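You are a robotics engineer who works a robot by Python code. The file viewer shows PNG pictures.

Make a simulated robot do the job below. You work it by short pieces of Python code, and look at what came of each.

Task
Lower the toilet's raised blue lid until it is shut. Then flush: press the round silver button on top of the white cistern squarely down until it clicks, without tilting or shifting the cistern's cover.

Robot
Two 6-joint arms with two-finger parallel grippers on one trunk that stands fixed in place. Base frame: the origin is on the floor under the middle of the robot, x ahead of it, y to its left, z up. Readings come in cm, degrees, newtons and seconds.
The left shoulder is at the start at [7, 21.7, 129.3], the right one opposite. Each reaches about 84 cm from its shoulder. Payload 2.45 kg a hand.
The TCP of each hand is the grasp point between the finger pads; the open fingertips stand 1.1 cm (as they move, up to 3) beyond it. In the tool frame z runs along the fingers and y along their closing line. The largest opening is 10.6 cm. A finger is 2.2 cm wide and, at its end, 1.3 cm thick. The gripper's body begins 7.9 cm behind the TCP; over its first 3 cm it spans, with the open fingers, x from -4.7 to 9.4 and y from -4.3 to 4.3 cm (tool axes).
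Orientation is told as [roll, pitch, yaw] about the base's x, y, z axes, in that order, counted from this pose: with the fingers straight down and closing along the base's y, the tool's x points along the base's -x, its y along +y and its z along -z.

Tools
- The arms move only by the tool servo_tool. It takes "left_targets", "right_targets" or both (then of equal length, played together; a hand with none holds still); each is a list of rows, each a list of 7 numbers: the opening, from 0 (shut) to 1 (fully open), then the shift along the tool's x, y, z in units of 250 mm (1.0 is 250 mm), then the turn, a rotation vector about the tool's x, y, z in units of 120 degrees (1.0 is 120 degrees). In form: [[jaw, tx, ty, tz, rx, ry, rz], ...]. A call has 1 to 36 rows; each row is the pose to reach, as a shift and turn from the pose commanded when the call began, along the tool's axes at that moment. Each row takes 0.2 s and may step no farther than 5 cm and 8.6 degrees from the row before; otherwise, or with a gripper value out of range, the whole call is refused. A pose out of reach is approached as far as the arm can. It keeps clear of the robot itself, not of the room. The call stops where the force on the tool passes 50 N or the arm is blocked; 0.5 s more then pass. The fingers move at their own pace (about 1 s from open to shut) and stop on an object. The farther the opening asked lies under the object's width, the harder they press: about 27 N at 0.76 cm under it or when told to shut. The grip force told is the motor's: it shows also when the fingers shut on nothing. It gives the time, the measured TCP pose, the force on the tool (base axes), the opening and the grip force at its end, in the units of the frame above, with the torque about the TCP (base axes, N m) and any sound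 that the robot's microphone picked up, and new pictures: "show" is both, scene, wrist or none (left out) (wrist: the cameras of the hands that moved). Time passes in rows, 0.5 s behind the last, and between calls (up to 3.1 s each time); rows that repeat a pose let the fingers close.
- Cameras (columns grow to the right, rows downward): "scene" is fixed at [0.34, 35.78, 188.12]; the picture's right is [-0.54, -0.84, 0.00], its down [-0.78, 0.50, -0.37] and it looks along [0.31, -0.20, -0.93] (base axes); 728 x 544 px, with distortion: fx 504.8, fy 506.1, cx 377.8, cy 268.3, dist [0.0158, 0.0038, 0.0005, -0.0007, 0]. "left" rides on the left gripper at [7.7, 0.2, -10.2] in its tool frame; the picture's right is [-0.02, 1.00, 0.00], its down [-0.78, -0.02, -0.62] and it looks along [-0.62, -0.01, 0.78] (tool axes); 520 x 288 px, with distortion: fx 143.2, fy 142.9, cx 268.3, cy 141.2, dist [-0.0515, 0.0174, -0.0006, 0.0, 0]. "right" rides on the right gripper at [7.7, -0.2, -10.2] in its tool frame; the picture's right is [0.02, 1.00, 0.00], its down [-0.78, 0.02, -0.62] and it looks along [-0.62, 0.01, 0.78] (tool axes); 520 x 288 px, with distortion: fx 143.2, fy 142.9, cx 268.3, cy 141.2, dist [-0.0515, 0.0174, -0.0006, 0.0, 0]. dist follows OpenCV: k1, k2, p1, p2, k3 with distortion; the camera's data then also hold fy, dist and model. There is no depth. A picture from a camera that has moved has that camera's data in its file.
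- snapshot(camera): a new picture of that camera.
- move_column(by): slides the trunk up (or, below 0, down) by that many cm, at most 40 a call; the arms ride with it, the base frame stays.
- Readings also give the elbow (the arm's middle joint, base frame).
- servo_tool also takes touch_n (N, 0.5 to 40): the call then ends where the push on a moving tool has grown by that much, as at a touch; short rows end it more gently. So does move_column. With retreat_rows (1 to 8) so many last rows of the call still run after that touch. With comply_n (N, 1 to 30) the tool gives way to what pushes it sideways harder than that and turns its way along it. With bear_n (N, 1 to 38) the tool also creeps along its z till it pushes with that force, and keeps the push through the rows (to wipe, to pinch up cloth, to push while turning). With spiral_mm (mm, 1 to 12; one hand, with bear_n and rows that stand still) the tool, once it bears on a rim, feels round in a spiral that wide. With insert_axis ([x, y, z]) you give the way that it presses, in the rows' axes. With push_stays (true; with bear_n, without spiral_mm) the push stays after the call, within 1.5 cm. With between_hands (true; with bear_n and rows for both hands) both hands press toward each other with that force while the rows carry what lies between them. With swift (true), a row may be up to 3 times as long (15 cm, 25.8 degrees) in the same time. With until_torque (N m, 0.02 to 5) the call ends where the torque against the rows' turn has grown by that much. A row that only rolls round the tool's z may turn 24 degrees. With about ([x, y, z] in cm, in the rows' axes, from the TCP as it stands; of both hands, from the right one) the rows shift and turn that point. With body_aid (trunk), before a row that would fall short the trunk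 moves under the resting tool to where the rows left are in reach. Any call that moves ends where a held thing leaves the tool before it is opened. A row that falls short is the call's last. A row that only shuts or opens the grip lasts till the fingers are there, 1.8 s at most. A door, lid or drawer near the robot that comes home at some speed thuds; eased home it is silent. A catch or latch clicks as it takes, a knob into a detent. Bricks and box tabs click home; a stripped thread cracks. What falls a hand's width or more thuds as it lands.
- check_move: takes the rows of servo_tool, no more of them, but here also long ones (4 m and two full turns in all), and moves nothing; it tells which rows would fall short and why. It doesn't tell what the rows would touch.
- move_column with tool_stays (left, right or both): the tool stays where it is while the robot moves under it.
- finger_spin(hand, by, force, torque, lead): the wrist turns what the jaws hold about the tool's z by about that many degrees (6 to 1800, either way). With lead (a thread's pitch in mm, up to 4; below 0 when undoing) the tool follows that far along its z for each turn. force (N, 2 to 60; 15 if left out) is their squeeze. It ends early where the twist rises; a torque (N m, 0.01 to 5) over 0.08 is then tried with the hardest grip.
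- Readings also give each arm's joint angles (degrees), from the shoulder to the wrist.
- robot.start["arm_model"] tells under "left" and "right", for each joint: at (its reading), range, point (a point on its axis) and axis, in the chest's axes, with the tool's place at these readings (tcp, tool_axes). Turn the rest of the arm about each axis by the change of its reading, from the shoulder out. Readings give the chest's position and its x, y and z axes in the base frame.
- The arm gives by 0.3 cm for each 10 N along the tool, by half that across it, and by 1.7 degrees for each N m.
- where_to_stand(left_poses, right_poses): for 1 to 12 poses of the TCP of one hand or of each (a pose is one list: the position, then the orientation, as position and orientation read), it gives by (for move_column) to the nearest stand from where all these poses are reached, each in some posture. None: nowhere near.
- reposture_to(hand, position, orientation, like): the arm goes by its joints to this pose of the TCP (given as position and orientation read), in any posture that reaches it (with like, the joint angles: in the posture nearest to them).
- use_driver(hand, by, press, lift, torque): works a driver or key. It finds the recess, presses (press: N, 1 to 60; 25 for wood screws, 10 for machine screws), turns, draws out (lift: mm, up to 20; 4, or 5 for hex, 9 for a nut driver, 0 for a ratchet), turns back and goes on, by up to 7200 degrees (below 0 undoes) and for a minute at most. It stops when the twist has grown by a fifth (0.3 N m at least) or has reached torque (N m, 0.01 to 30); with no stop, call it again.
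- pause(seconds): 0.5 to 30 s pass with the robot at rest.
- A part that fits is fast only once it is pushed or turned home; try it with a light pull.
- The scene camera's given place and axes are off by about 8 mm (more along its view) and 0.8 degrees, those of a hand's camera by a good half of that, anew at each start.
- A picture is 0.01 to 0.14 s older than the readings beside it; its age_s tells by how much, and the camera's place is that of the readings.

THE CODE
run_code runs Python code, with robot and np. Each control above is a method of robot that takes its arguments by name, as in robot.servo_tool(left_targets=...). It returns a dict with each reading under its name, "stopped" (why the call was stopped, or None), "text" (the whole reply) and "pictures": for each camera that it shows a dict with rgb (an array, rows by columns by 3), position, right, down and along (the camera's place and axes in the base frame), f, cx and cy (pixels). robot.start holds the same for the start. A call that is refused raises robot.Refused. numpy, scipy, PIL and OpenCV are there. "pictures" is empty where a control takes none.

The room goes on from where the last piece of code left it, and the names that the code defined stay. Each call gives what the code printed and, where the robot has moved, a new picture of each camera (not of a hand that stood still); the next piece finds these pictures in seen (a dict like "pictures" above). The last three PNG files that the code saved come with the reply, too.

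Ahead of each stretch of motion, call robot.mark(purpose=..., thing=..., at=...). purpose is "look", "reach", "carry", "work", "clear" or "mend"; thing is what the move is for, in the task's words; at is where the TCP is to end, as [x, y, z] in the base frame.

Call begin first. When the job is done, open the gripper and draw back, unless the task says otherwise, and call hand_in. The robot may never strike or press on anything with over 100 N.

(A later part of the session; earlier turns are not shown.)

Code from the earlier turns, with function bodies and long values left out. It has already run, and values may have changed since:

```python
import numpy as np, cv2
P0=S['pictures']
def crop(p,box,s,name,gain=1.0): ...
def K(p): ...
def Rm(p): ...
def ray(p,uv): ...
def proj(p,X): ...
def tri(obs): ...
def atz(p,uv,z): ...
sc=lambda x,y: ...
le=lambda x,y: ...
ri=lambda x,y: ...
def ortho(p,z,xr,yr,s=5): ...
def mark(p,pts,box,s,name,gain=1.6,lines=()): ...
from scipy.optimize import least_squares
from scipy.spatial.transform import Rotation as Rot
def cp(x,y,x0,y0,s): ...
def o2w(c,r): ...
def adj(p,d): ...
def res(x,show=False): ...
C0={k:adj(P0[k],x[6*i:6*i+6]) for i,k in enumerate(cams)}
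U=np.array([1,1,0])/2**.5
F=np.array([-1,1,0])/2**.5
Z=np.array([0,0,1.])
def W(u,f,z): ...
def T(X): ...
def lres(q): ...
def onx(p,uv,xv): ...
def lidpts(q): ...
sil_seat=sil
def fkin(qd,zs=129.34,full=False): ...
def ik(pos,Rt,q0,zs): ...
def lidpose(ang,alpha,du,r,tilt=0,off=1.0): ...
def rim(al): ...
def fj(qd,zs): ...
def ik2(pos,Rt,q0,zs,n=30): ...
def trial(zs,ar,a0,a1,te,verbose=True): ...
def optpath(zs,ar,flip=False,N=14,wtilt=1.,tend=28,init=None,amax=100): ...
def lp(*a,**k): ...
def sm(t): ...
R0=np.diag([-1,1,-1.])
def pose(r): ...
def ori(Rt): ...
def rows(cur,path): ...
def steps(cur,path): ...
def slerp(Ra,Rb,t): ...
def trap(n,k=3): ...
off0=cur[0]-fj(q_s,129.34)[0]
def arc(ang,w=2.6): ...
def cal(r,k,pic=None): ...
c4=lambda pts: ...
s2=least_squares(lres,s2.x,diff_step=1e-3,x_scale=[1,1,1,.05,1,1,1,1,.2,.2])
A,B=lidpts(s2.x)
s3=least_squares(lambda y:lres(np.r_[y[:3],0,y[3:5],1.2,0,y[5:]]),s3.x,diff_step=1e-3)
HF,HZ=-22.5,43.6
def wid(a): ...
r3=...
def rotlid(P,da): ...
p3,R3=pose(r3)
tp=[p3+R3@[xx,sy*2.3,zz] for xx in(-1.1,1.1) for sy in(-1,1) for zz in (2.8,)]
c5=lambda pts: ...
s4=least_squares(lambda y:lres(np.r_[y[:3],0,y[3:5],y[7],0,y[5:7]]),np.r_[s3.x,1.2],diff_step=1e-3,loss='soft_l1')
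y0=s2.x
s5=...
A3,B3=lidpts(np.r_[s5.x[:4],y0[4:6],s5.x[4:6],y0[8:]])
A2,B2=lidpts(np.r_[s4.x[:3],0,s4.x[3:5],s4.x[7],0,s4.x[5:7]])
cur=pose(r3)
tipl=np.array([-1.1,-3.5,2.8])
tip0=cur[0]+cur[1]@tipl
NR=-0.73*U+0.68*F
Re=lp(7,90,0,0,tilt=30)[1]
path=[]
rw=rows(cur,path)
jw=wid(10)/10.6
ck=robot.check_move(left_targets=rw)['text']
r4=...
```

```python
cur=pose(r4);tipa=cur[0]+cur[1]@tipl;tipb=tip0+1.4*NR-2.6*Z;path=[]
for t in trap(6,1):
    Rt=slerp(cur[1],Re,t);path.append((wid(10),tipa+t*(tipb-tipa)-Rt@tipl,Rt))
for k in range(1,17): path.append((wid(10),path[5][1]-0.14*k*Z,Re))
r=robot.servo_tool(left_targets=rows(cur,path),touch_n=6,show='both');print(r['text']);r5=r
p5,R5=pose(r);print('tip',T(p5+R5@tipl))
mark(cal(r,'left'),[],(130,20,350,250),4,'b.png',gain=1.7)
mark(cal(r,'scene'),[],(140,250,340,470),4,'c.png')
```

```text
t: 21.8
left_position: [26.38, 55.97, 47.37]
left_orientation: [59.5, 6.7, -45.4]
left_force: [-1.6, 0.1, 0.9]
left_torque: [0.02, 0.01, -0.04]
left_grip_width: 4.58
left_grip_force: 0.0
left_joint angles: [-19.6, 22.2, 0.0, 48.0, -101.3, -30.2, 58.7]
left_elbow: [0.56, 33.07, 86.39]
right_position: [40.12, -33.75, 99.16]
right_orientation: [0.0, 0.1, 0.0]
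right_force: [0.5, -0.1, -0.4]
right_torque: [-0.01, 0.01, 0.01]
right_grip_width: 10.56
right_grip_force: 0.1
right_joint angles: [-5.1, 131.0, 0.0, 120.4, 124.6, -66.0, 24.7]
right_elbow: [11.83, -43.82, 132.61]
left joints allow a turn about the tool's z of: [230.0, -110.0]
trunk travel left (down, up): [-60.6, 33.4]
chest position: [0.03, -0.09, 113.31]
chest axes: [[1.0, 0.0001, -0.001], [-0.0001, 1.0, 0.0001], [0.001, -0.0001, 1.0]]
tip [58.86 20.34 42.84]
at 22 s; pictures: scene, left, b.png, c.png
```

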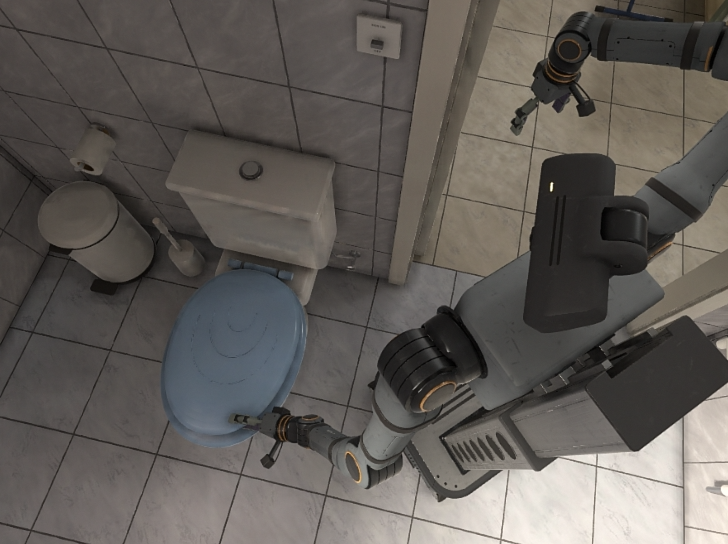

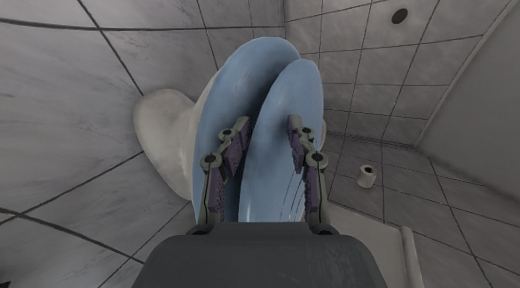

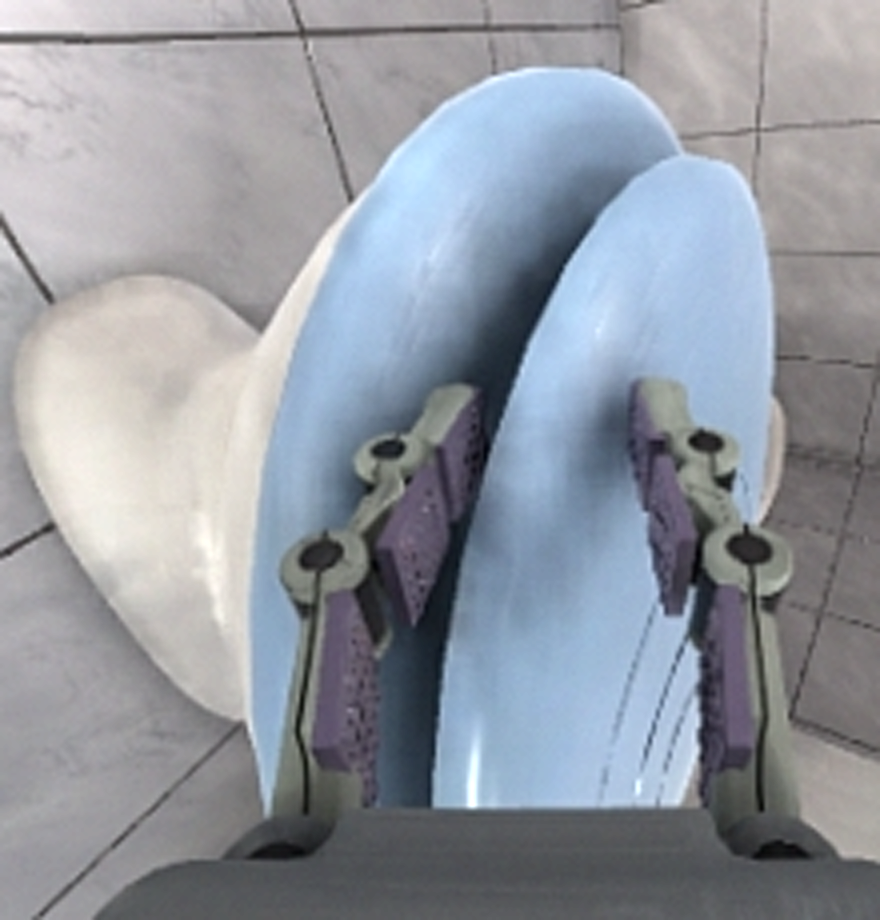

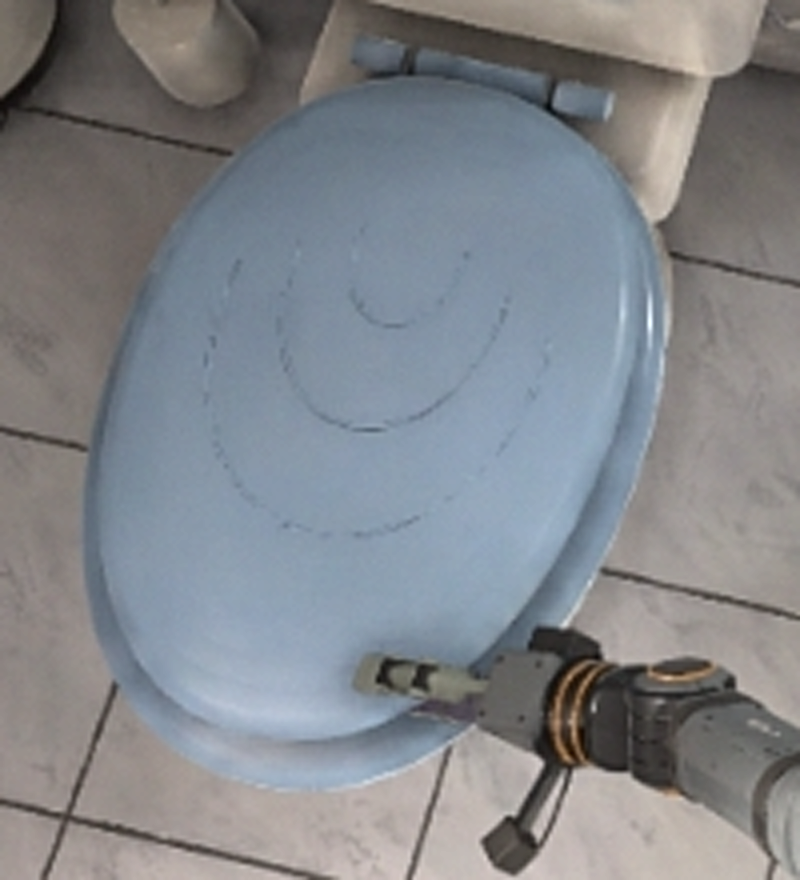

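```python
cur=pose(r5)
ds=[.2,.45,.7,.95,1.2,1.45,1.7,1.95,2.2,2.5,2.9,3.5,4.2,4.8]
path=[(wid(10),cur[0]+d*NR+Z*np.interp(d,[0,.5,3,4.8],[0,.15,.15,.8]),cur[1]) for d in ds]
ck=robot.check_move(left_targets=rows(cur,path))['text'];print(ck)
if 'every row' in ck:
    robot.mark(purpose="clear",thing="toilet's blue lid",at=[float(v) for v in path[-1][1]])
    r=robot.servo_tool(left_targets=rows(cur,path),show='both');print(r['text']);r6=r
    mark(cal(r,'left'),[],(130,20,350,250),4,'b.png',gain=1.7)
    mark(cal(r,'scene'),[],(140,250,340,470),4,'c.png')
```

```text
every row is in reach
t: 25.8
left_position: [21.58, 55.49, 48.04]
left_orientation: [59.5, 6.7, -45.4]
left_force: [-0.1, -0.4, 0.8]
left_torque: [0.04, 0.0, -0.01]
left_grip_width: 4.55
left_grip_force: 0.1
left_joint angles: [-28.2, 23.0, 0.0, 54.5, -100.2, -32.5, 60.6]
left_elbow: [-3.33, 33.41, 87.83]
right_position: [40.14, -33.74, 99.17]
right_orientation: [0.0, 0.1, 0.0]
right_force: [0.4, -0.1, -0.3]
right_torque: [-0.04, -0.03, 0.01]
right_grip_width: 10.56
right_grip_force: 0.1
right_joint angles: [-5.1, 131.0, 0.0, 120.4, 124.6, -66.0, 24.7]
right_elbow: [11.83, -43.82, 132.61]
left joints allow a turn about the tool's z of: [230.0, -110.0]
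trunk travel left (down, up): [-60.6, 33.4]
chest position: [0.05, -0.08, 113.31]
chest axes: [[1.0, 0.0, -0.0012], [0.0, 1.0, 0.0], [0.0012, 0.0, 1.0]]
heard: thud
at 26 s; pictures: scene, left, b.png, c.png
```

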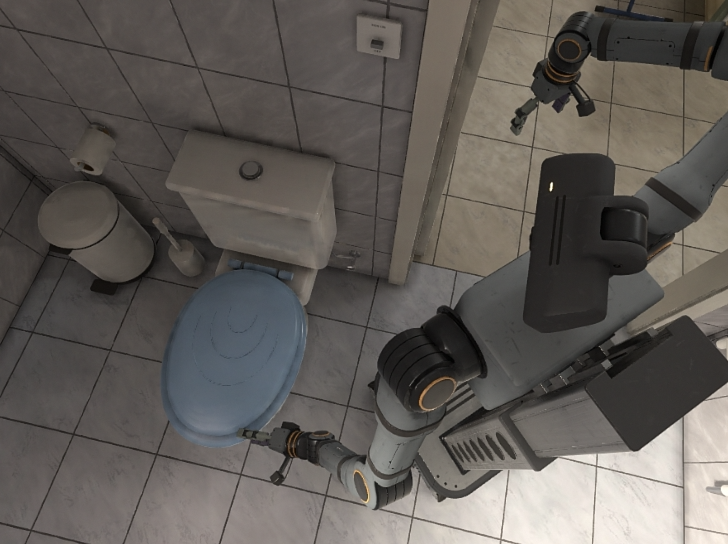

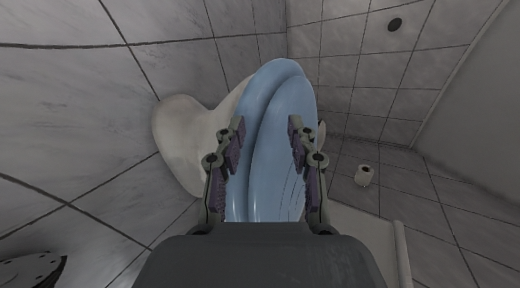

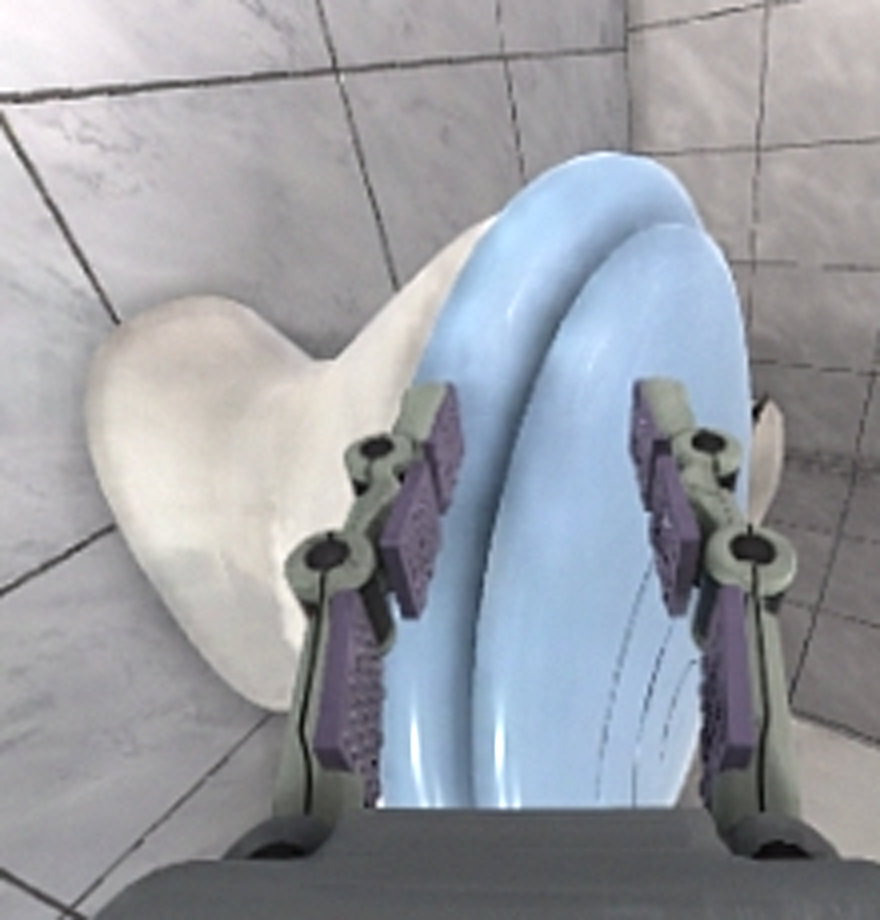

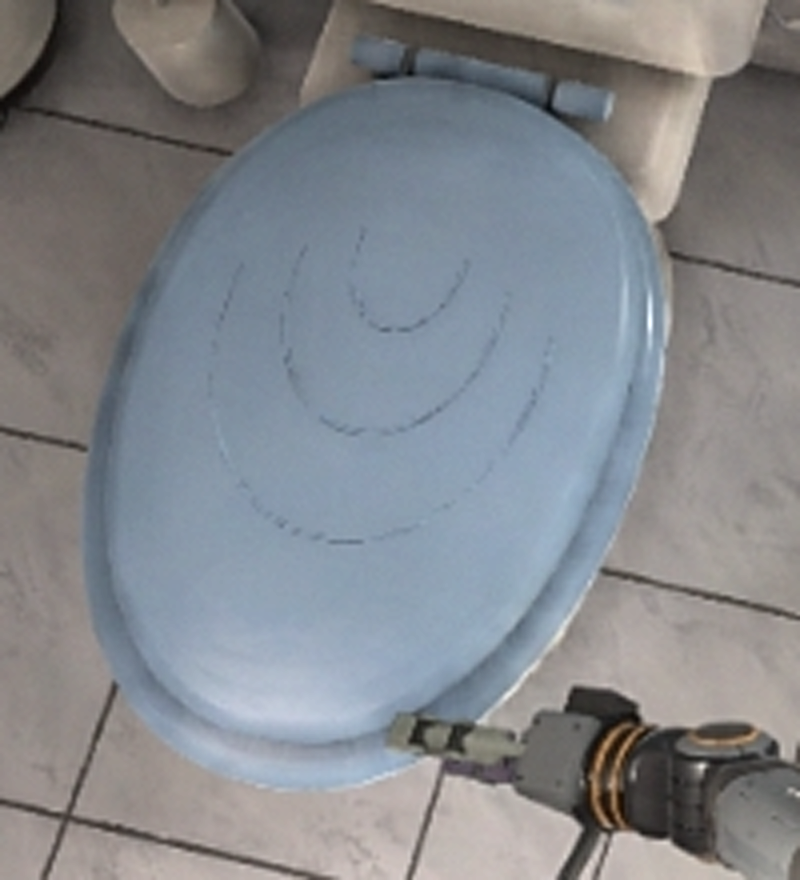

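```python
BT=np.array([73.7,23.0,79.65]);TIP=2.9
def bpose(t,h,dx=.3):
    Rt=Rot.from_euler('y',-t,degrees=True).as_matrix()@R0
    return BT+[dx,0,h]-TIP*Rt[:,2],Rt
for t in (0,8,10,11,12,13,14,15,16):
    ps=[[float(v) for v in np.r_[bpose(t,h)[0],ori(bpose(t,h)[1])]] for h in (2,-1.2)]
    print(t,robot.where_to_stand(left_poses=ps)['text'],[ (ik2(*bpose(t,-1),[40,1,0,30,0,-80,0],zs,80)[0][3].round(0),round(ik2(*bpose(t,-1),[40,1,0,30,0,-80,0],zs,80)[1],2)) for zs in (113.3,104)])
```

```text
0 by: None [(np.float64(19.0), np.float64(4.86)), (np.float64(17.0), np.float64(4.23))]
8 by: None [(np.float64(5.0), np.float64(2.04)), (np.float64(2.0), np.float64(1.23))]
10 by: None [(np.float64(6.0), np.float64(1.36)), (np.float64(4.0), np.float64(0.47))]
11 by: None [(np.float64(17.0), np.float64(0.98)), (np.float64(11.0), np.float64(0.05))]
12 by: None [(np.float64(16.0), np.float64(0.58)), (np.float64(23.0), np.float64(0.0))]
13 by: None [(np.float64(11.0), np.float64(0.1)), (np.float64(29.0), np.float64(0.0))]
14 by: None [(np.float64(21.0), np.float64(0.01)), (np.float64(33.0), np.float64(0.01))]
15 by: None [(np.float64(27.0), np.float64(0.0)), (np.float64(37.0), np.float64(0.0))]
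16 by: None [(np.float64(32.0), np.float64(0.0)), (np.float64(40.0), np.float64(0.0))]
at 26 s; pictures: scene
```

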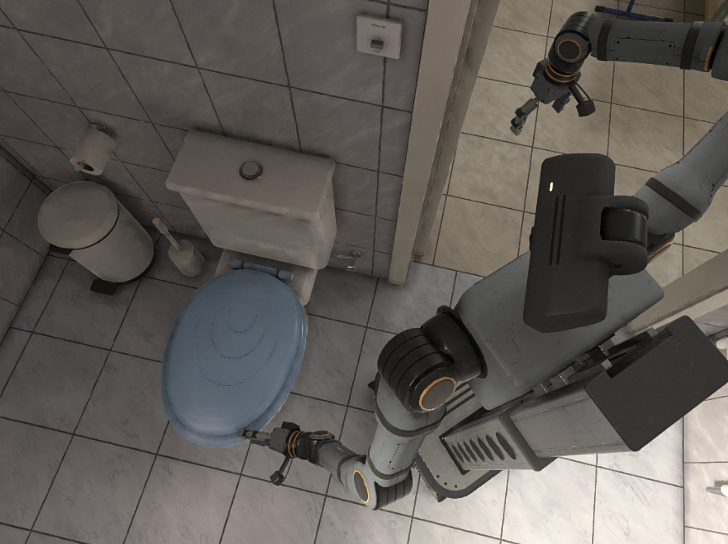

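```python
from scipy.interpolate import CubicSpline,PchipInterpolator
cur=pose(r6);q6=np.array(r6['left_joint angles']);ZS=113.31
offA=cur[0]-fj(q6,ZS)[0];print(offA,off0)
def topath(t,h,n=24,verbose=False):
    pe,Re_=bpose(t,h);qe,e=ik2(pe-off0,Re_,[50,1,0,40,0,-80,0],ZS,80)
    Rm_=slerp(cur[1],Re_,.45);qm,e2=ik2(np.array([45,44,74.]),Rm_,(q6+qe)/2,ZS,80)
    cs=CubicSpline([0,.5,1],[q6,qm,qe]);o=[]
    for s in trap(n,3):
        p,Rt=fj(cs(s),ZS)[:2];p=p+offA*(1-s)+off0*s;o.append((4.55*(1-sm((s-.08)/.35)),p,Rt))
        if verbose: print(cs(s).round(0),T(p+TIP*Rt[:,2]).round(1))
    o[-1]=(0,pe,Re_);return o
pth=topath(15,5,verbose=True);print(steps(cur,pth).max(0))
for t,dz in ((12,9),(13,9),(14,9),(15,9),(16,9),(18,9),(15,0),(16,0),(17,0),(18,0),(20,0)):
    pth=topath(t,4+dz)+[(0,)+bpose(t,h+dz) for h in (3,2,1,0,-.7,-1.5)]
    print(t,dz,robot.check_move(left_targets=rows(cur,pth))['text'])
```

```text
[ 0.09 -0.14 -0.14] [ 0.4   0.01 -0.26]
[-29.  24.   0.  57. -96. -34.  58.] [58.7 23.6 48.4]
[-29.  26.   0.  63. -89. -37.  53.] [61.5 22.7 51.7]
[-30.  29.   0.  71. -78. -42.  46.] [64.6 21.2 56.1]
[-30.  32.   0.  81. -65. -47.  37.] [67.1 19.2 60.6]
[-30.  35.   0.  89. -52. -53.  29.] [68.2 17.  63.7]
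[-29.  37.   0.  96. -41. -58.  21.] [68.4 14.5 65.8]
[-28.  39.   0. 102. -30. -62.  14.] [68.  11.8 67.2]
[-26.  40.   0. 107. -21. -67.   8.] [67.2  9.  68.2]
[-23.  41.   0. 110. -13. -71.   3.] [66.3  6.3 69. ]
[-20.  41.   0. 113.  -5. -74.  -2.] [65.5  3.8 69.8]
[-17.  41.   0. 114.   1. -77.  -6.] [64.9  1.4 70.6]
[-12.  40.   0. 114.   6. -80.  -9.] [64.8 -0.8 71.5]
[ -8.  39.   0. 112.  11. -83. -12.] [65.  -2.9 72.3]
[ -2.  37.   0. 110.  14. -85. -14.] [65.7 -5.  73.2]
[  3.  35.   0. 106.  16. -87. -15.] [66.8 -7.2 74. ]
[ 10.  32.   0. 101.  17. -88. -15.] [68.2 -9.6 74.9]
[ 17.  29.   0.  95.  18. -89. -15.] [ 69.6 -12.2  75.7]
[ 24.  25.   0.  87.  17. -90. -14.] [ 71.  -15.4  76.7]
[ 33.  20.   0.  79.  15. -90. -12.] [ 72.  -19.2  77.7]
[ 41.  16.   0.  69.  12. -91. -10.] [ 72.3 -23.6  79. ]
[ 50.  10.   0.  58.   8. -90.  -7.] [ 71.7 -28.5  80.8]
[ 58.   6.   0.  49.   5. -90.  -4.] [ 70.5 -32.3  82.6]
[ 63.   3.   0.  42.   2. -89.  -2.] [ 69.3 -34.9  83.9]
[ 65.   1.   0.  39.   1. -89.  -1.] [ 68.6 -36.1  84.6]
[5.53 5.9 ]
12 9 every row is in reach
13 9 every row is in reach
14 9 every row is in reach
15 9 every row is in reach
16 9 every row is in reach
18 9 every row is in reach
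15 0 every row is in reach
16 0 every row is in reach
17 0 every row is in reach
18 0 every row is in reach
20 0 every row is in reach
at 26 s; pictures: scene
```

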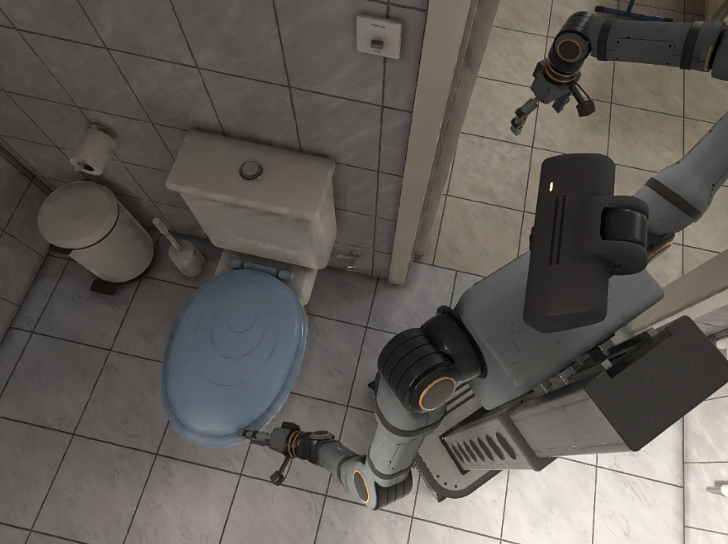

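```python
pe,Rb=bpose(12,10.5)
Pc=np.array([cur[0],cur[0]+[3,0,22],pe+[-26,17,2],pe])
tb=np.linspace(0,1,300)[:,None];bz=(1-tb)**3*Pc[0]+3*(1-tb)**2*tb*Pc[1]+3*(1-tb)*tb**2*Pc[2]+tb**3*Pc[3]
sl=np.r_[0,np.cumsum(np.linalg.norm(np.diff(bz,axis=0),axis=1))];sl/=sl[-1]
path=[(wid(10)*(1-sm((s-.05)/.35)),np.array([np.interp(s,sl,bz[:,j]) for j in range(3)]),slerp(cur[1],Rb,s)) for s in trap(25,4)]
print(steps(cur,path).max(0));qq=q6.copy();ok=True
for w,p,Rt in path:
    qn,e=ik2(p-off0,Rt,qq,ZS,60);dq=np.abs(qn-qq).max();qq=qn;ok&=(e<.2 and dq<20);print(qq.round(0),round(e,2),T(p+TIP*Rt[:,2]).round(1))
ck=robot.check_move(left_targets=rows(cur,path))['text'];print(ck,ok)
if 'every row' in ck and ok:
    robot.mark(purpose="reach",thing="round silver button",at=[float(v) for v in bpose(12,2.5)[0]])
    r=robot.servo_tool(left_targets=rows(cur,path),show='both');print(r['text']);r7=r
    p7,R7=pose(r);print(p7-pe)
    mark(cal(r,'left'),[BT]+[p7+R7@[a,b,TIP] for a in(-1.1,1.1) for b in (-1.1,1.1)],(190,40,340,200),6,'b.png',gain=1.9)
```

```text
[3.93 3.52]
[-31.  24.   0.  59. -94. -32.  56.] 0.0 [57.1 24.1 47.3]
[-35.  26.   0.  67. -84. -32.  49.] 0.0 [57.2 23.8 48.8]
[-40.  29.   0.  76. -71. -33.  39.] 0.01 [57.4 23.4 51.1]
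[-45.  35.   0.  87. -56. -37.  31.] 0.0 [57.7 22.5 54. ]
[-50.  43.   0.  98. -41. -43.  26.] 0.0 [58.1 21.1 57.5]
[-55.  54.   0. 107. -28. -51.  29.] 0.0 [58.5 19.4 60.9]
[-62.  73.   0. 115. -17. -58.  41.] 0.0 [59.  17.3 64.1]
[-66. 103.   0. 120.  -4. -66.  66.] 3.34 [59.5 15.1 67.2]
[-63. 104.   0. 123.   6. -68.  61.] 2.47 [60.  12.6 70.1]
[-51.  96.   0. 127.  18. -68.  45.] 4.0 [60.5  9.9 72.8]
[-42.  96.   0. 129.  29. -70.  40.] 3.68 [61.   7.1 75.4]
[-33.  96.   0. 128.  38. -71.  36.] 2.47 [61.6  4.1 77.8]
[-24.  90.   0. 127.  42. -75.  28.] 0.21 [62.1  0.9 80. ]
[-31. 124.   0. 124.  60. -53.  46.] 0.0 [62.7 -2.4 82.1]
[-33. 140.   0. 119.  76. -41.  47.] 0.0 [63.3 -5.8 83.9]
[-35. 147.   0. 114.  94. -33.  40.] 1.7 [63.9 -9.3 85.5]
[-37. 147.   0. 107. 115. -29.  29.] 5.62 [ 64.5 -13.   86.9]
[-40. 147.   0. 100. 135. -29.  17.] 8.91 [ 65.2 -16.7  88.1]
[-43. 147.   0.  93. 151. -31.   8.] 12.07 [ 65.8 -20.5  89. ]
[-47. 147.   0.  86. 162. -35.   3.] 15.4 [ 66.5 -24.3  89.7]
[-50. 147.   0.  80. 164. -38.   1.] 19.03 [ 67.2 -28.2  90.1]
[-53. 147.   0.  75. 164. -40.   0.] 22.65 [ 67.8 -31.4  90.3]
[-56. 147.   0.  71. 164. -42.   0.] 25.64 [ 68.2 -33.7  90.3]
[-57. 147.   0.  69. 164. -44.   1.] 27.7 [ 68.4 -35.3  90.2]
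[-58. 147.   0.  67. 164. -45.   1.] 28.75 [ 68.6 -36.1  90.2]
left hand would fall short: row 8, 9, 10, 11, 12, 13, 14, 15, 16, 17, 18, 19 (row 8: joint 1 at its end (1 is at the shoulder); short by 2.1 cm and 2.0 degrees; another posture of the arm reaches the last pose; with body_aid the robot looks for a place from which the rows are in reach) False
at 26 s; pictures: scene
```

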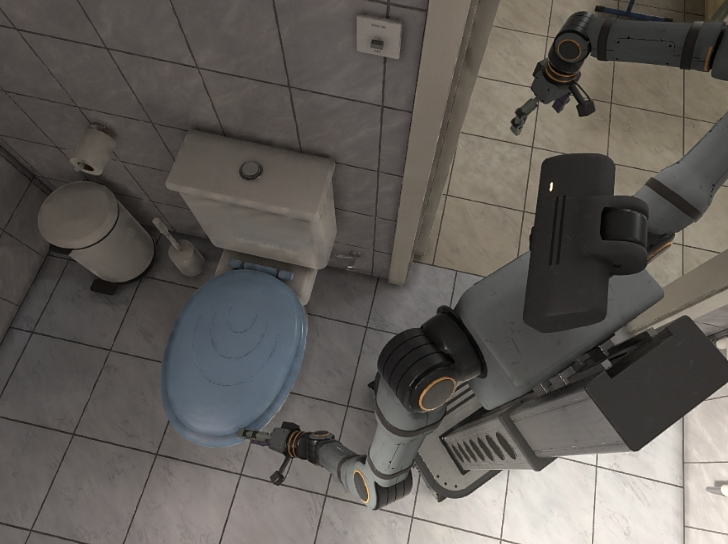

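```python
Pc=np.array([cur[0],cur[0]+[10,-2,12],pe+[-18,11,-1],pe])
bz=(1-tb)**3*Pc[0]+3*(1-tb)**2*tb*Pc[1]+3*(1-tb)*tb**2*Pc[2]+tb**3*Pc[3]
sl=np.r_[0,np.cumsum(np.linalg.norm(np.diff(bz,axis=0),axis=1))];sl/=sl[-1]
path=[(wid(10)*(1-sm((s-.05)/.35)),np.array([np.interp(s,sl,bz[:,j]) for j in range(3)]),slerp(cur[1],Rb,s)) for s in trap(24,4)]
print(steps(cur,path).max(0));qq=q6.copy();ok=True
for w,p,Rt in path:
    qn,e=ik2(p-off0,Rt,qq,ZS,60);dq=np.abs(qn-qq).max();qq=qn;ok&=(e<.2 and dq<20);print(qq.round(0),round(e,2),T(p+Rt@[-1.1,-w/2-1.2,TIP]).round(1))
ck=robot.check_move(left_targets=rows(cur,path))['text'];print(ck,ok)
```

```text
[3.88 3.7 ]
[-30.  24.   0.  59. -95. -32.  56.] 0.0 [55.5 23.  44.1]
[-33.  25.   0.  65. -85. -31.  48.] 0.0 [55.9 22.  45.2]
[-35.  27.   0.  73. -71. -32.  37.] 0.0 [56.4 20.6 47. ]
[-38.  30.   0.  82. -56. -35.  25.] 0.01 [57.1 18.5 49.4]
[-39.  34.   0.  91. -40. -40.  15.] 0.0 [58.  15.9 52.6]
[-39.  38.   0.  99. -28. -46.   9.] 0.0 [58.9 13.3 55.7]
[-38.  41.   0. 105. -18. -53.   6.] 0.01 [59.7 10.6 58.9]
[-35.  44.   0. 110. -10. -60.   3.] 0.0 [60.5  7.9 61.9]
[-31.  46.   0. 114.  -3. -66.   1.] 0.01 [61.3  5.1 64.8]
[-25.  46.   0. 116.   3. -73.  -2.] 0.01 [61.9  2.3 67.5]
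[-17.  43.   0. 117.   7. -80.  -5.] 0.0 [62.3 -0.6 70.1]
[ -9.  38.   0. 116.   8. -88.  -9.] 0.01 [62.8 -3.6 72.6]
[ -1.  32.   0. 114.   8. -95. -13.] 0.0 [63.2 -6.6 75. ]
[   8.   27.    0.  111.    6. -101.  -16.] 0.0 [63.7 -9.7 77.4]
[  16.   21.    0.  107.    3. -106.  -17.] 0.0 [ 64.2 -12.9  79.6]
[  24.   17.    0.  102.    1. -109.  -18.] 0.0 [ 64.7 -16.2  81.8]
[  32.   13.    0.   95.   -1. -111.  -17.] 0.0 [ 65.2 -19.5  83.8]
[  39.    9.    0.   88.   -2. -112.  -15.] 0.0 [ 65.7 -22.9  85.7]
[  46.    6.    0.   79.   -3. -111.  -12.] 0.0 [ 66.3 -26.5  87.4]
[  54.    4.    0.   67.   -2. -108.   -9.] 0.0 [ 67.  -30.1  88.8]
[  61.    3.    0.   56.   -1. -105.   -6.] 0.0 [ 67.5 -33.1  89.7]
[  67.    2.    0.   45.   -0. -100.   -3.] 0.01 [ 68.  -35.4  90.1]
[ 72.   2.   0.  36.   0. -96.  -2.] 0.01 [ 68.3 -36.9  90.3]
[ 76.   1.   0.  29.   1. -93.  -1.] 0.01 [ 68.5 -37.7  90.4]
every row is in reach True
at 26 s; pictures: scene
```

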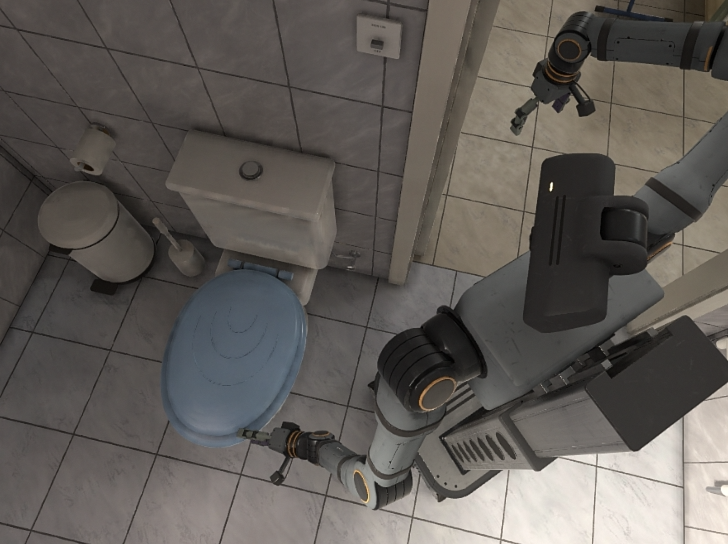

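```python
path=[(w,p+Z*np.interp(i,[-1,2,4,10],[0,1.8,1.8,0]),Rt) for i,(w,p,Rt) in enumerate(path)]
ck=robot.check_move(left_targets=rows(cur,path))['text'];print(ck,steps(cur,path).max(0))
if 'every row' in ck:
    robot.mark(purpose="reach",thing="round silver button",at=[float(v) for v in bpose(12,2.5)[0]])
    r=robot.servo_tool(left_targets=rows(cur,path),show='both');print(r['text']);r7=r
    p7,R7=pose(r);print(p7-pe)
    mark(cal(r,'left'),[BT]+[p7+R7@[a,b,TIP] for a in(-1.1,1.1) for b in (-1.1,1.1)],(190,40,340,200),6,'b.png',gain=1.9)
```

```text
every row is in reach [3.88 3.7 ]
t: 31.8
left_position: [73.31, 23.19, 93.3]
left_orientation: [0.0, -12.3, 0.2]
left_force: [-0.5, -0.6, -0.1]
left_torque: [0.0, 0.0, 0.01]
left_grip_width: 0.01
left_grip_force: 22.6
left_joint angles: [75.0, 1.6, 0.0, 31.4, 0.8, -93.8, -1.0]
left_elbow: [36.44, 22.43, 108.66]
right_position: [40.33, -33.7, 99.09]
right_orientation: [0.1, 0.1, 0.0]
right_force: [1.0, 0.1, -0.3]
right_torque: [-0.02, -0.03, -0.02]
right_grip_width: 10.56
right_grip_force: 0.1
right_joint angles: [-4.4, 130.3, 0.0, 120.8, 124.0, -66.5, 25.2]
right_elbow: [11.08, -44.19, 132.42]
left joints allow a turn about the tool's z of: [170.0, -170.0]
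trunk travel left (down, up): [-60.6, 33.4]
chest position: [0.43, -0.14, 113.27]
chest axes: [[1.0, 0.0, -0.0034], [0.0, 1.0, 0.0007], [0.0034, -0.0007, 1.0]]
[-0.09  0.19  0.31]
at 32 s; pictures: scene, left, b.png
```

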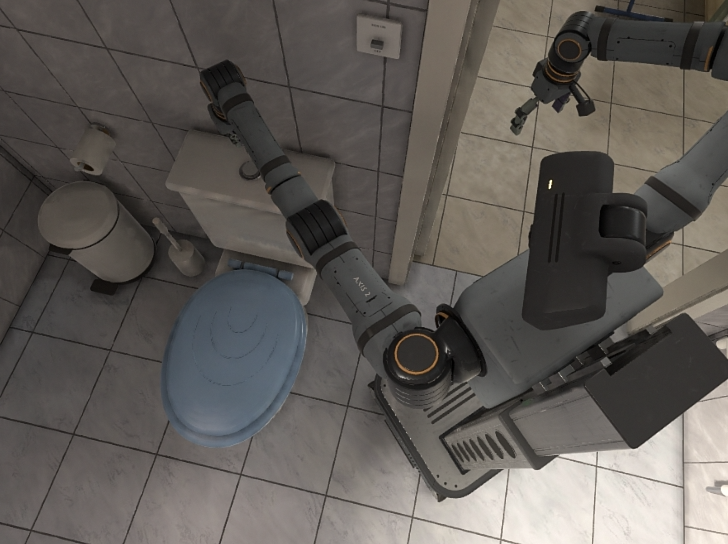

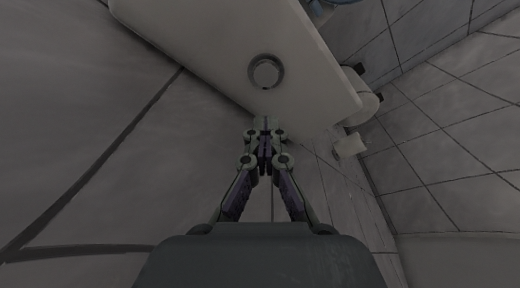

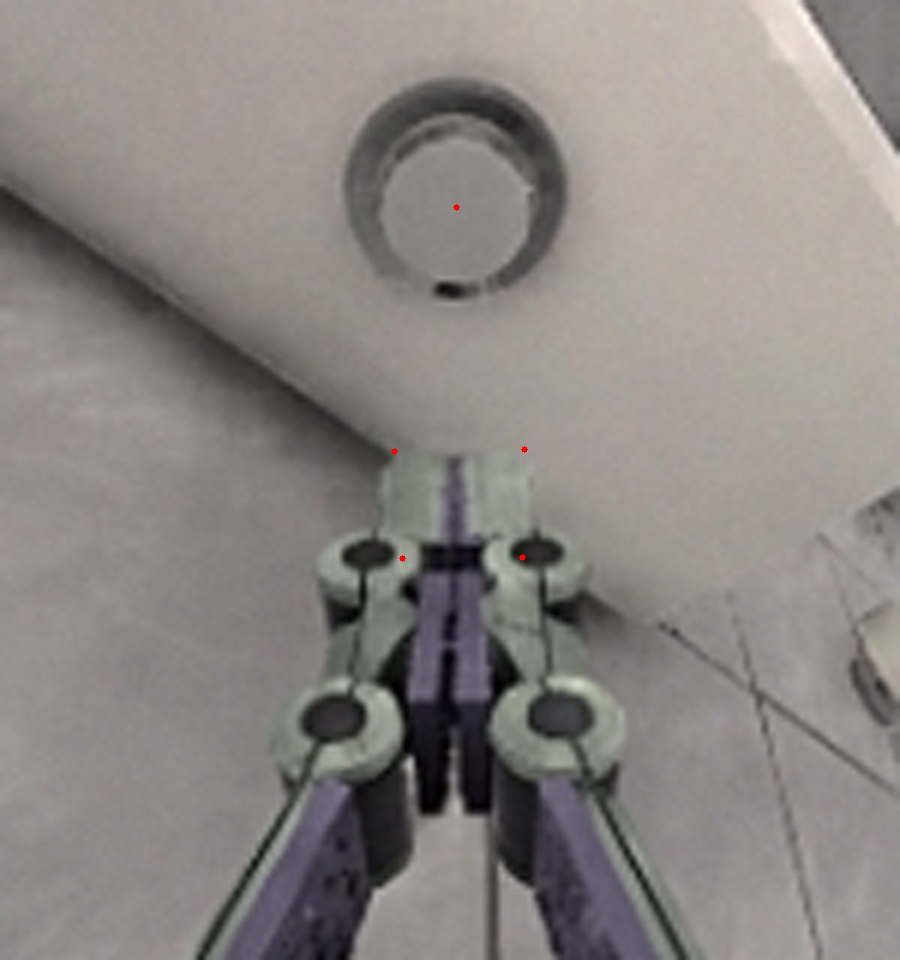

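```python
r=robot.move_column(by=-9);print(r['text']);r8=r
pl8=robot.snapshot(camera='left')['pictures']['left']
p8,R8=pose(r);print('tip',p8+R8@[0,0,2.8],'near edge',p8+R8@[1.1,0,2.8])
mark(cal(r,'left',pl8),[BT]+[p8+R8@[a,b,2.8] for a in(-1.1,1.1) for b in (-1.1,1.1)],(190,40,340,200),6,'b.png',gain=1.9)
```

```text
t: 33.6
left_position: [73.31, 23.25, 84.41]
left_orientation: [0.0, -12.3, 0.2]
left_force: [-0.9, -0.3, -0.5]
left_torque: [0.02, -0.02, 0.01]
left_grip_width: 0.01
left_grip_force: 22.5
left_joint angles: [75.3, 1.6, 0.0, 30.9, 0.8, -93.7, -1.0]
left_elbow: [36.47, 22.43, 99.73]
right_position: [40.22, -33.68, 90.19]
right_orientation: [0.1, 0.1, 0.0]
right_force: [0.7, -0.5, 0.1]
right_torque: [0.03, 0.01, -0.05]
right_grip_width: 10.56
right_grip_force: 0.0
right_joint angles: [-4.4, 130.3, 0.0, 120.8, 124.1, -66.5, 25.2]
right_elbow: [11.14, -44.37, 123.02]
trunk travel left (down, up): [-51.6, 42.4]
chest position: [0.3, -0.21, 104.42]
chest axes: [[1.0, 0.0, -0.0031], [0.0, 1.0, 0.0007], [0.0031, -0.0007, 1.0]]
tip [73.91 23.25 81.67] near edge [72.83 23.25 81.44]
at 34 s; pictures: scene, right, left, b.png
```

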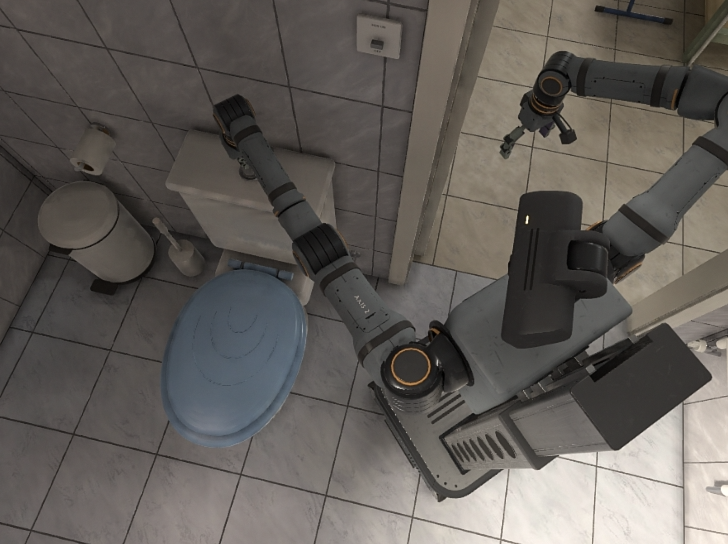

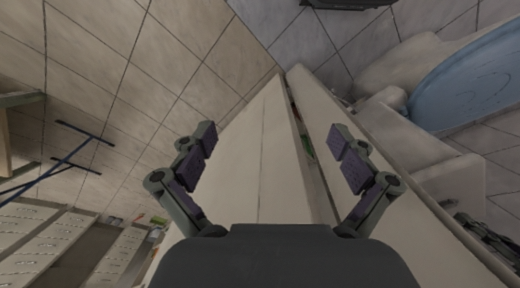

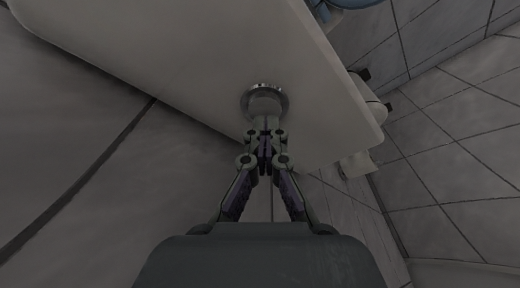

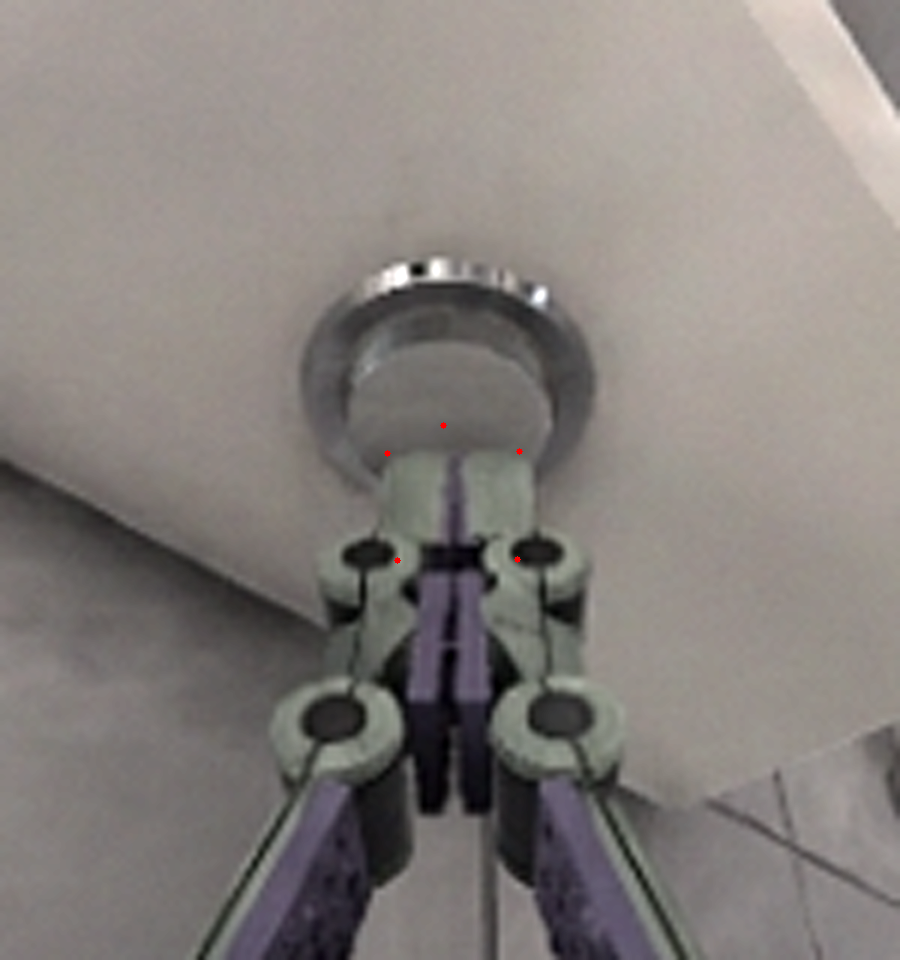

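```python
cur=pose(r8)
ds=[.4,.85,1.3,1.6]+list(np.arange(1.8,3.61,.18))
path=[(0,cur[0]+[0,-.15*min(1,d/1.3),-d],cur[1]) for d in ds]
ck=robot.check_move(left_targets=rows(cur,path))['text'];print(ck)
if 'every row' in ck:
    robot.mark(purpose="work",thing="round silver button",at=[float(v) for v in cur[0]+[0,-.15,-2.8]])
    r=robot.servo_tool(left_targets=rows(cur,path),touch_n=18,show='both');print(r['text']);r9=r
    p9,R9=pose(r);print('near edge',p9+R9@[1.1,0,2.8])
    mark(cal(r,'left'),[BT],(190,40,340,200),6,'b.png',gain=1.9)
```

```text
every row is in reach
t: 36.9
left_position: [73.3, 23.19, 81.65]
left_orientation: [-0.2, -12.9, 0.3]
left_force: [2.9, 0.2, 13.6]
left_torque: [-0.02, -0.06, 0.0]
left_grip_width: 0.01
left_grip_force: 21.2
left_joint angles: [72.4, 1.5, 0.0, 31.1, 0.8, -90.5, -0.9]
left_elbow: [36.22, 22.35, 98.05]
right_position: [40.2, -33.84, 90.28]
right_orientation: [0.1, 0.0, 0.0]
right_force: [-0.6, -1.1, 0.0]
right_torque: [0.02, 0.01, 0.04]
right_grip_width: 10.56
right_grip_force: 0.2
right_joint angles: [-4.7, 130.5, 0.0, 120.7, 124.2, -66.3, 25.1]
right_elbow: [11.43, -44.32, 123.26]
left joints allow a turn about the tool's z of: [170.0, -170.0]
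trunk travel left (down, up): [-51.6, 42.4]
chest position: [0.15, -0.15, 104.4]
chest axes: [[1.0, 0.0, -0.0015], [0.0, 1.0, 0.0015], [0.0015, -0.0015, 1.0]]
heard: click
near edge [72.85 23.18 78.68]
at 37 s; pictures: scene, left, b.png
```

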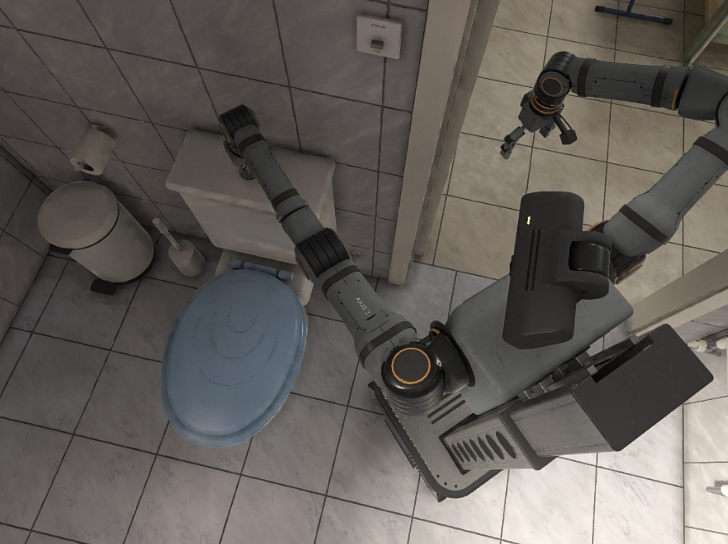

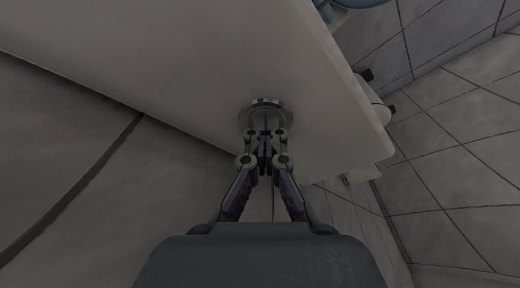

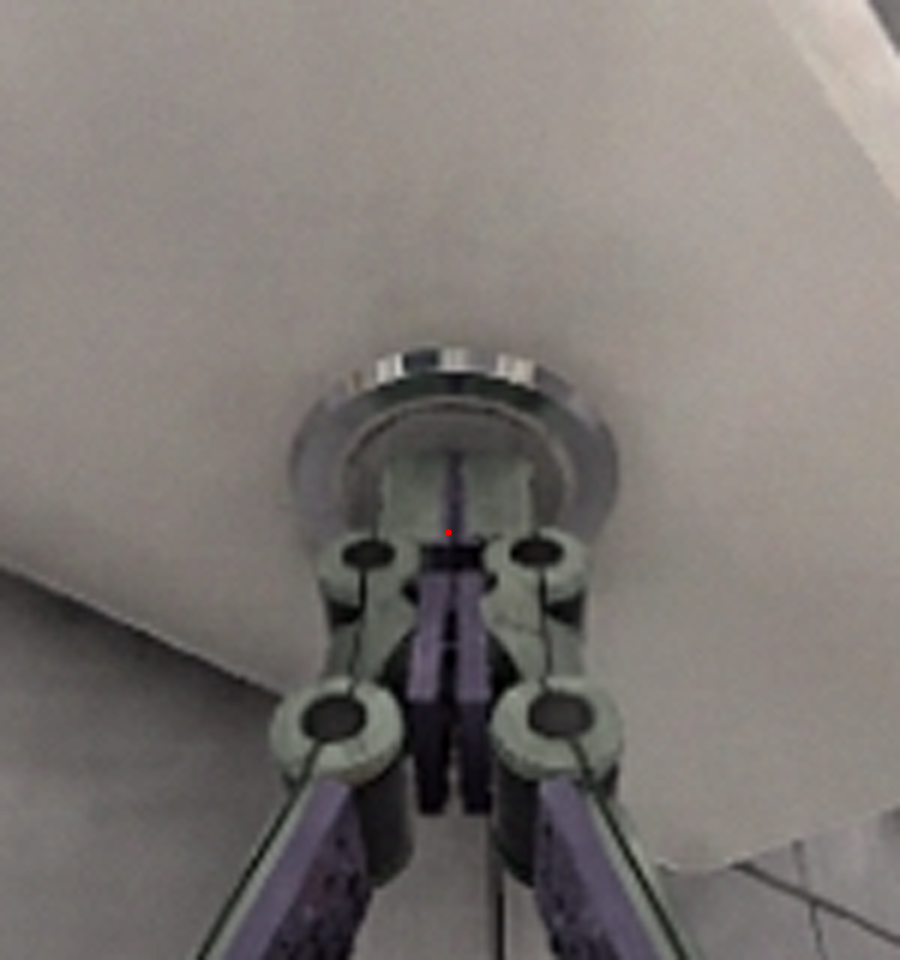

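```python
cur=pose(r9)
o=[(0,0,0,.6),(0,0,0,1.8),(0,-.3,0,3.5),(1,-1.5,.5,5.5),(3,-3.5,1.3,7.3),(5,-6,2.4,8.7),(7,-8.5,3.6,9.7),(9,-10.7,4.7,10.4),(10.6,-12.2,5.5,10.8),(10.6,-13,6,11)]
path=[(w,cur[0]+[a,b,c],Rot.from_euler('y',a*.5,degrees=True).as_matrix()@cur[1]) for w,a,b,c in o]
ck=robot.check_move(left_targets=rows(cur,path))['text'];print(ck)
if 'every row' in ck:
    robot.mark(purpose="clear",thing="round silver button",at=[float(v) for v in path[-1][1]])
    r=robot.servo_tool(left_targets=rows(cur,path),show='both');print(r['text']);r10=r
    im=np.hstack([r3['pictures']['scene']['rgb'][110:240,150:350],r['pictures']['scene']['rgb'][110:240,150:350]])
    im2=np.hstack([P0['scene']['rgb'][110:240,150:350],cv2.absdiff(P0['scene']['rgb'],r['pictures']['scene']['rgb'])[110:240,150:350]])
    crop(np.vstack([im,im2]),(0,0,400,260),3,'a.png',1.7)
    mark(cal(r,'left'),[BT],(130,0,400,240),4,'b.png',gain=1.7)
```

```text
left hand would fall short: row 7, 8, 9, 10 (row 7: joint 5 at its end (1 is at the shoulder); short by 1.8 cm and 1.0 degrees; the last pose is in reach with the trunk moved by 10.0 cm; with body_aid the robot looks for a place from which the rows are in reach)
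at 38 s; pictures: scene
```

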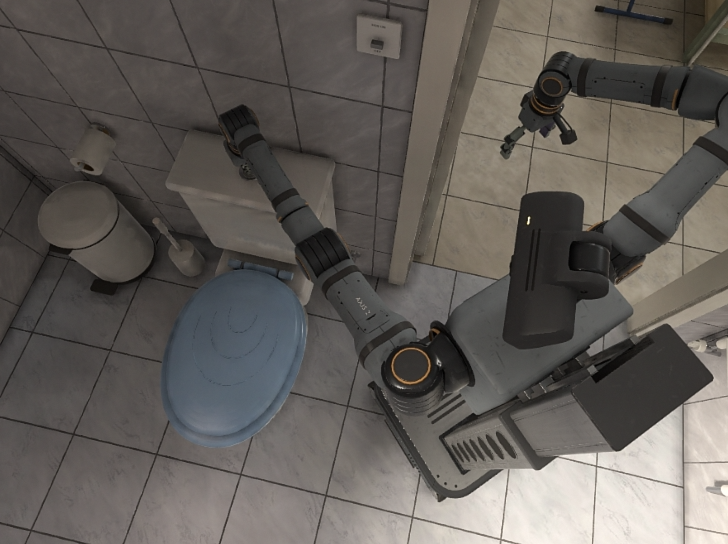

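```python
path=[(w,cur[0]+[a,b,c],Rot.from_euler('y',a*1.6,degrees=True).as_matrix()@cur[1]) for w,a,b,c in o]
ck=robot.check_move(left_targets=rows(cur,path))['text'];print(ck)
if 'every row' in ck:
    robot.mark(purpose="clear",thing="round silver button",at=[float(v) for v in path[-1][1]])
    r=robot.servo_tool(left_targets=rows(cur,path),show='both');print(r['text']);r10=r
    im=np.hstack([r3['pictures']['scene']['rgb'][110:240,150:350],r['pictures']['scene']['rgb'][110:240,150:350]])
    im2=np.hstack([P0['scene']['rgb'][110:240,150:350],cv2.absdiff(P0['scene']['rgb'],r['pictures']['scene']['rgb'])[110:240,150:350]])
    crop(np.vstack([im,im2]),(0,0,400,260),3,'a.png',1.7)
    mark(cal(r,'left'),[BT],(130,0,400,240),4,'b.png',gain=1.7)
```

```text
every row is in reach
t: 41.4
left_position: [60.59, 28.99, 91.88]
left_orientation: [-0.2, -33.0, 0.2]
left_force: [0.2, -0.1, 0.8]
left_torque: [0.02, 0.02, 0.01]
left_grip_width: 10.61
left_grip_force: 0.1
left_joint angles: [41.8, 17.8, 0.0, 104.7, 19.3, -112.6, 5.1]
left_elbow: [28.06, 30.9, 85.16]
right_position: [40.21, -33.77, 90.07]
right_orientation: [0.0, 0.1, 0.0]
right_force: [-0.4, -0.5, -0.5]
right_torque: [0.0, 0.0, 0.0]
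right_grip_width: 10.56
right_grip_force: 0.2
right_joint angles: [-4.6, 130.5, 0.0, 120.7, 124.2, -66.4, 25.1]
right_elbow: [11.43, -44.32, 123.26]
left joints allow a turn about the tool's z of: [170.0, -160.0]
trunk travel left (down, up): [-51.6, 42.4]
chest position: [0.21, 0.07, 104.3]
chest axes: [[1.0, 0.0, -0.0028], [0.0, 1.0, 0.0004], [0.0028, -0.0004, 1.0]]
at 41 s; pictures: scene, left, a.png, b.png
```

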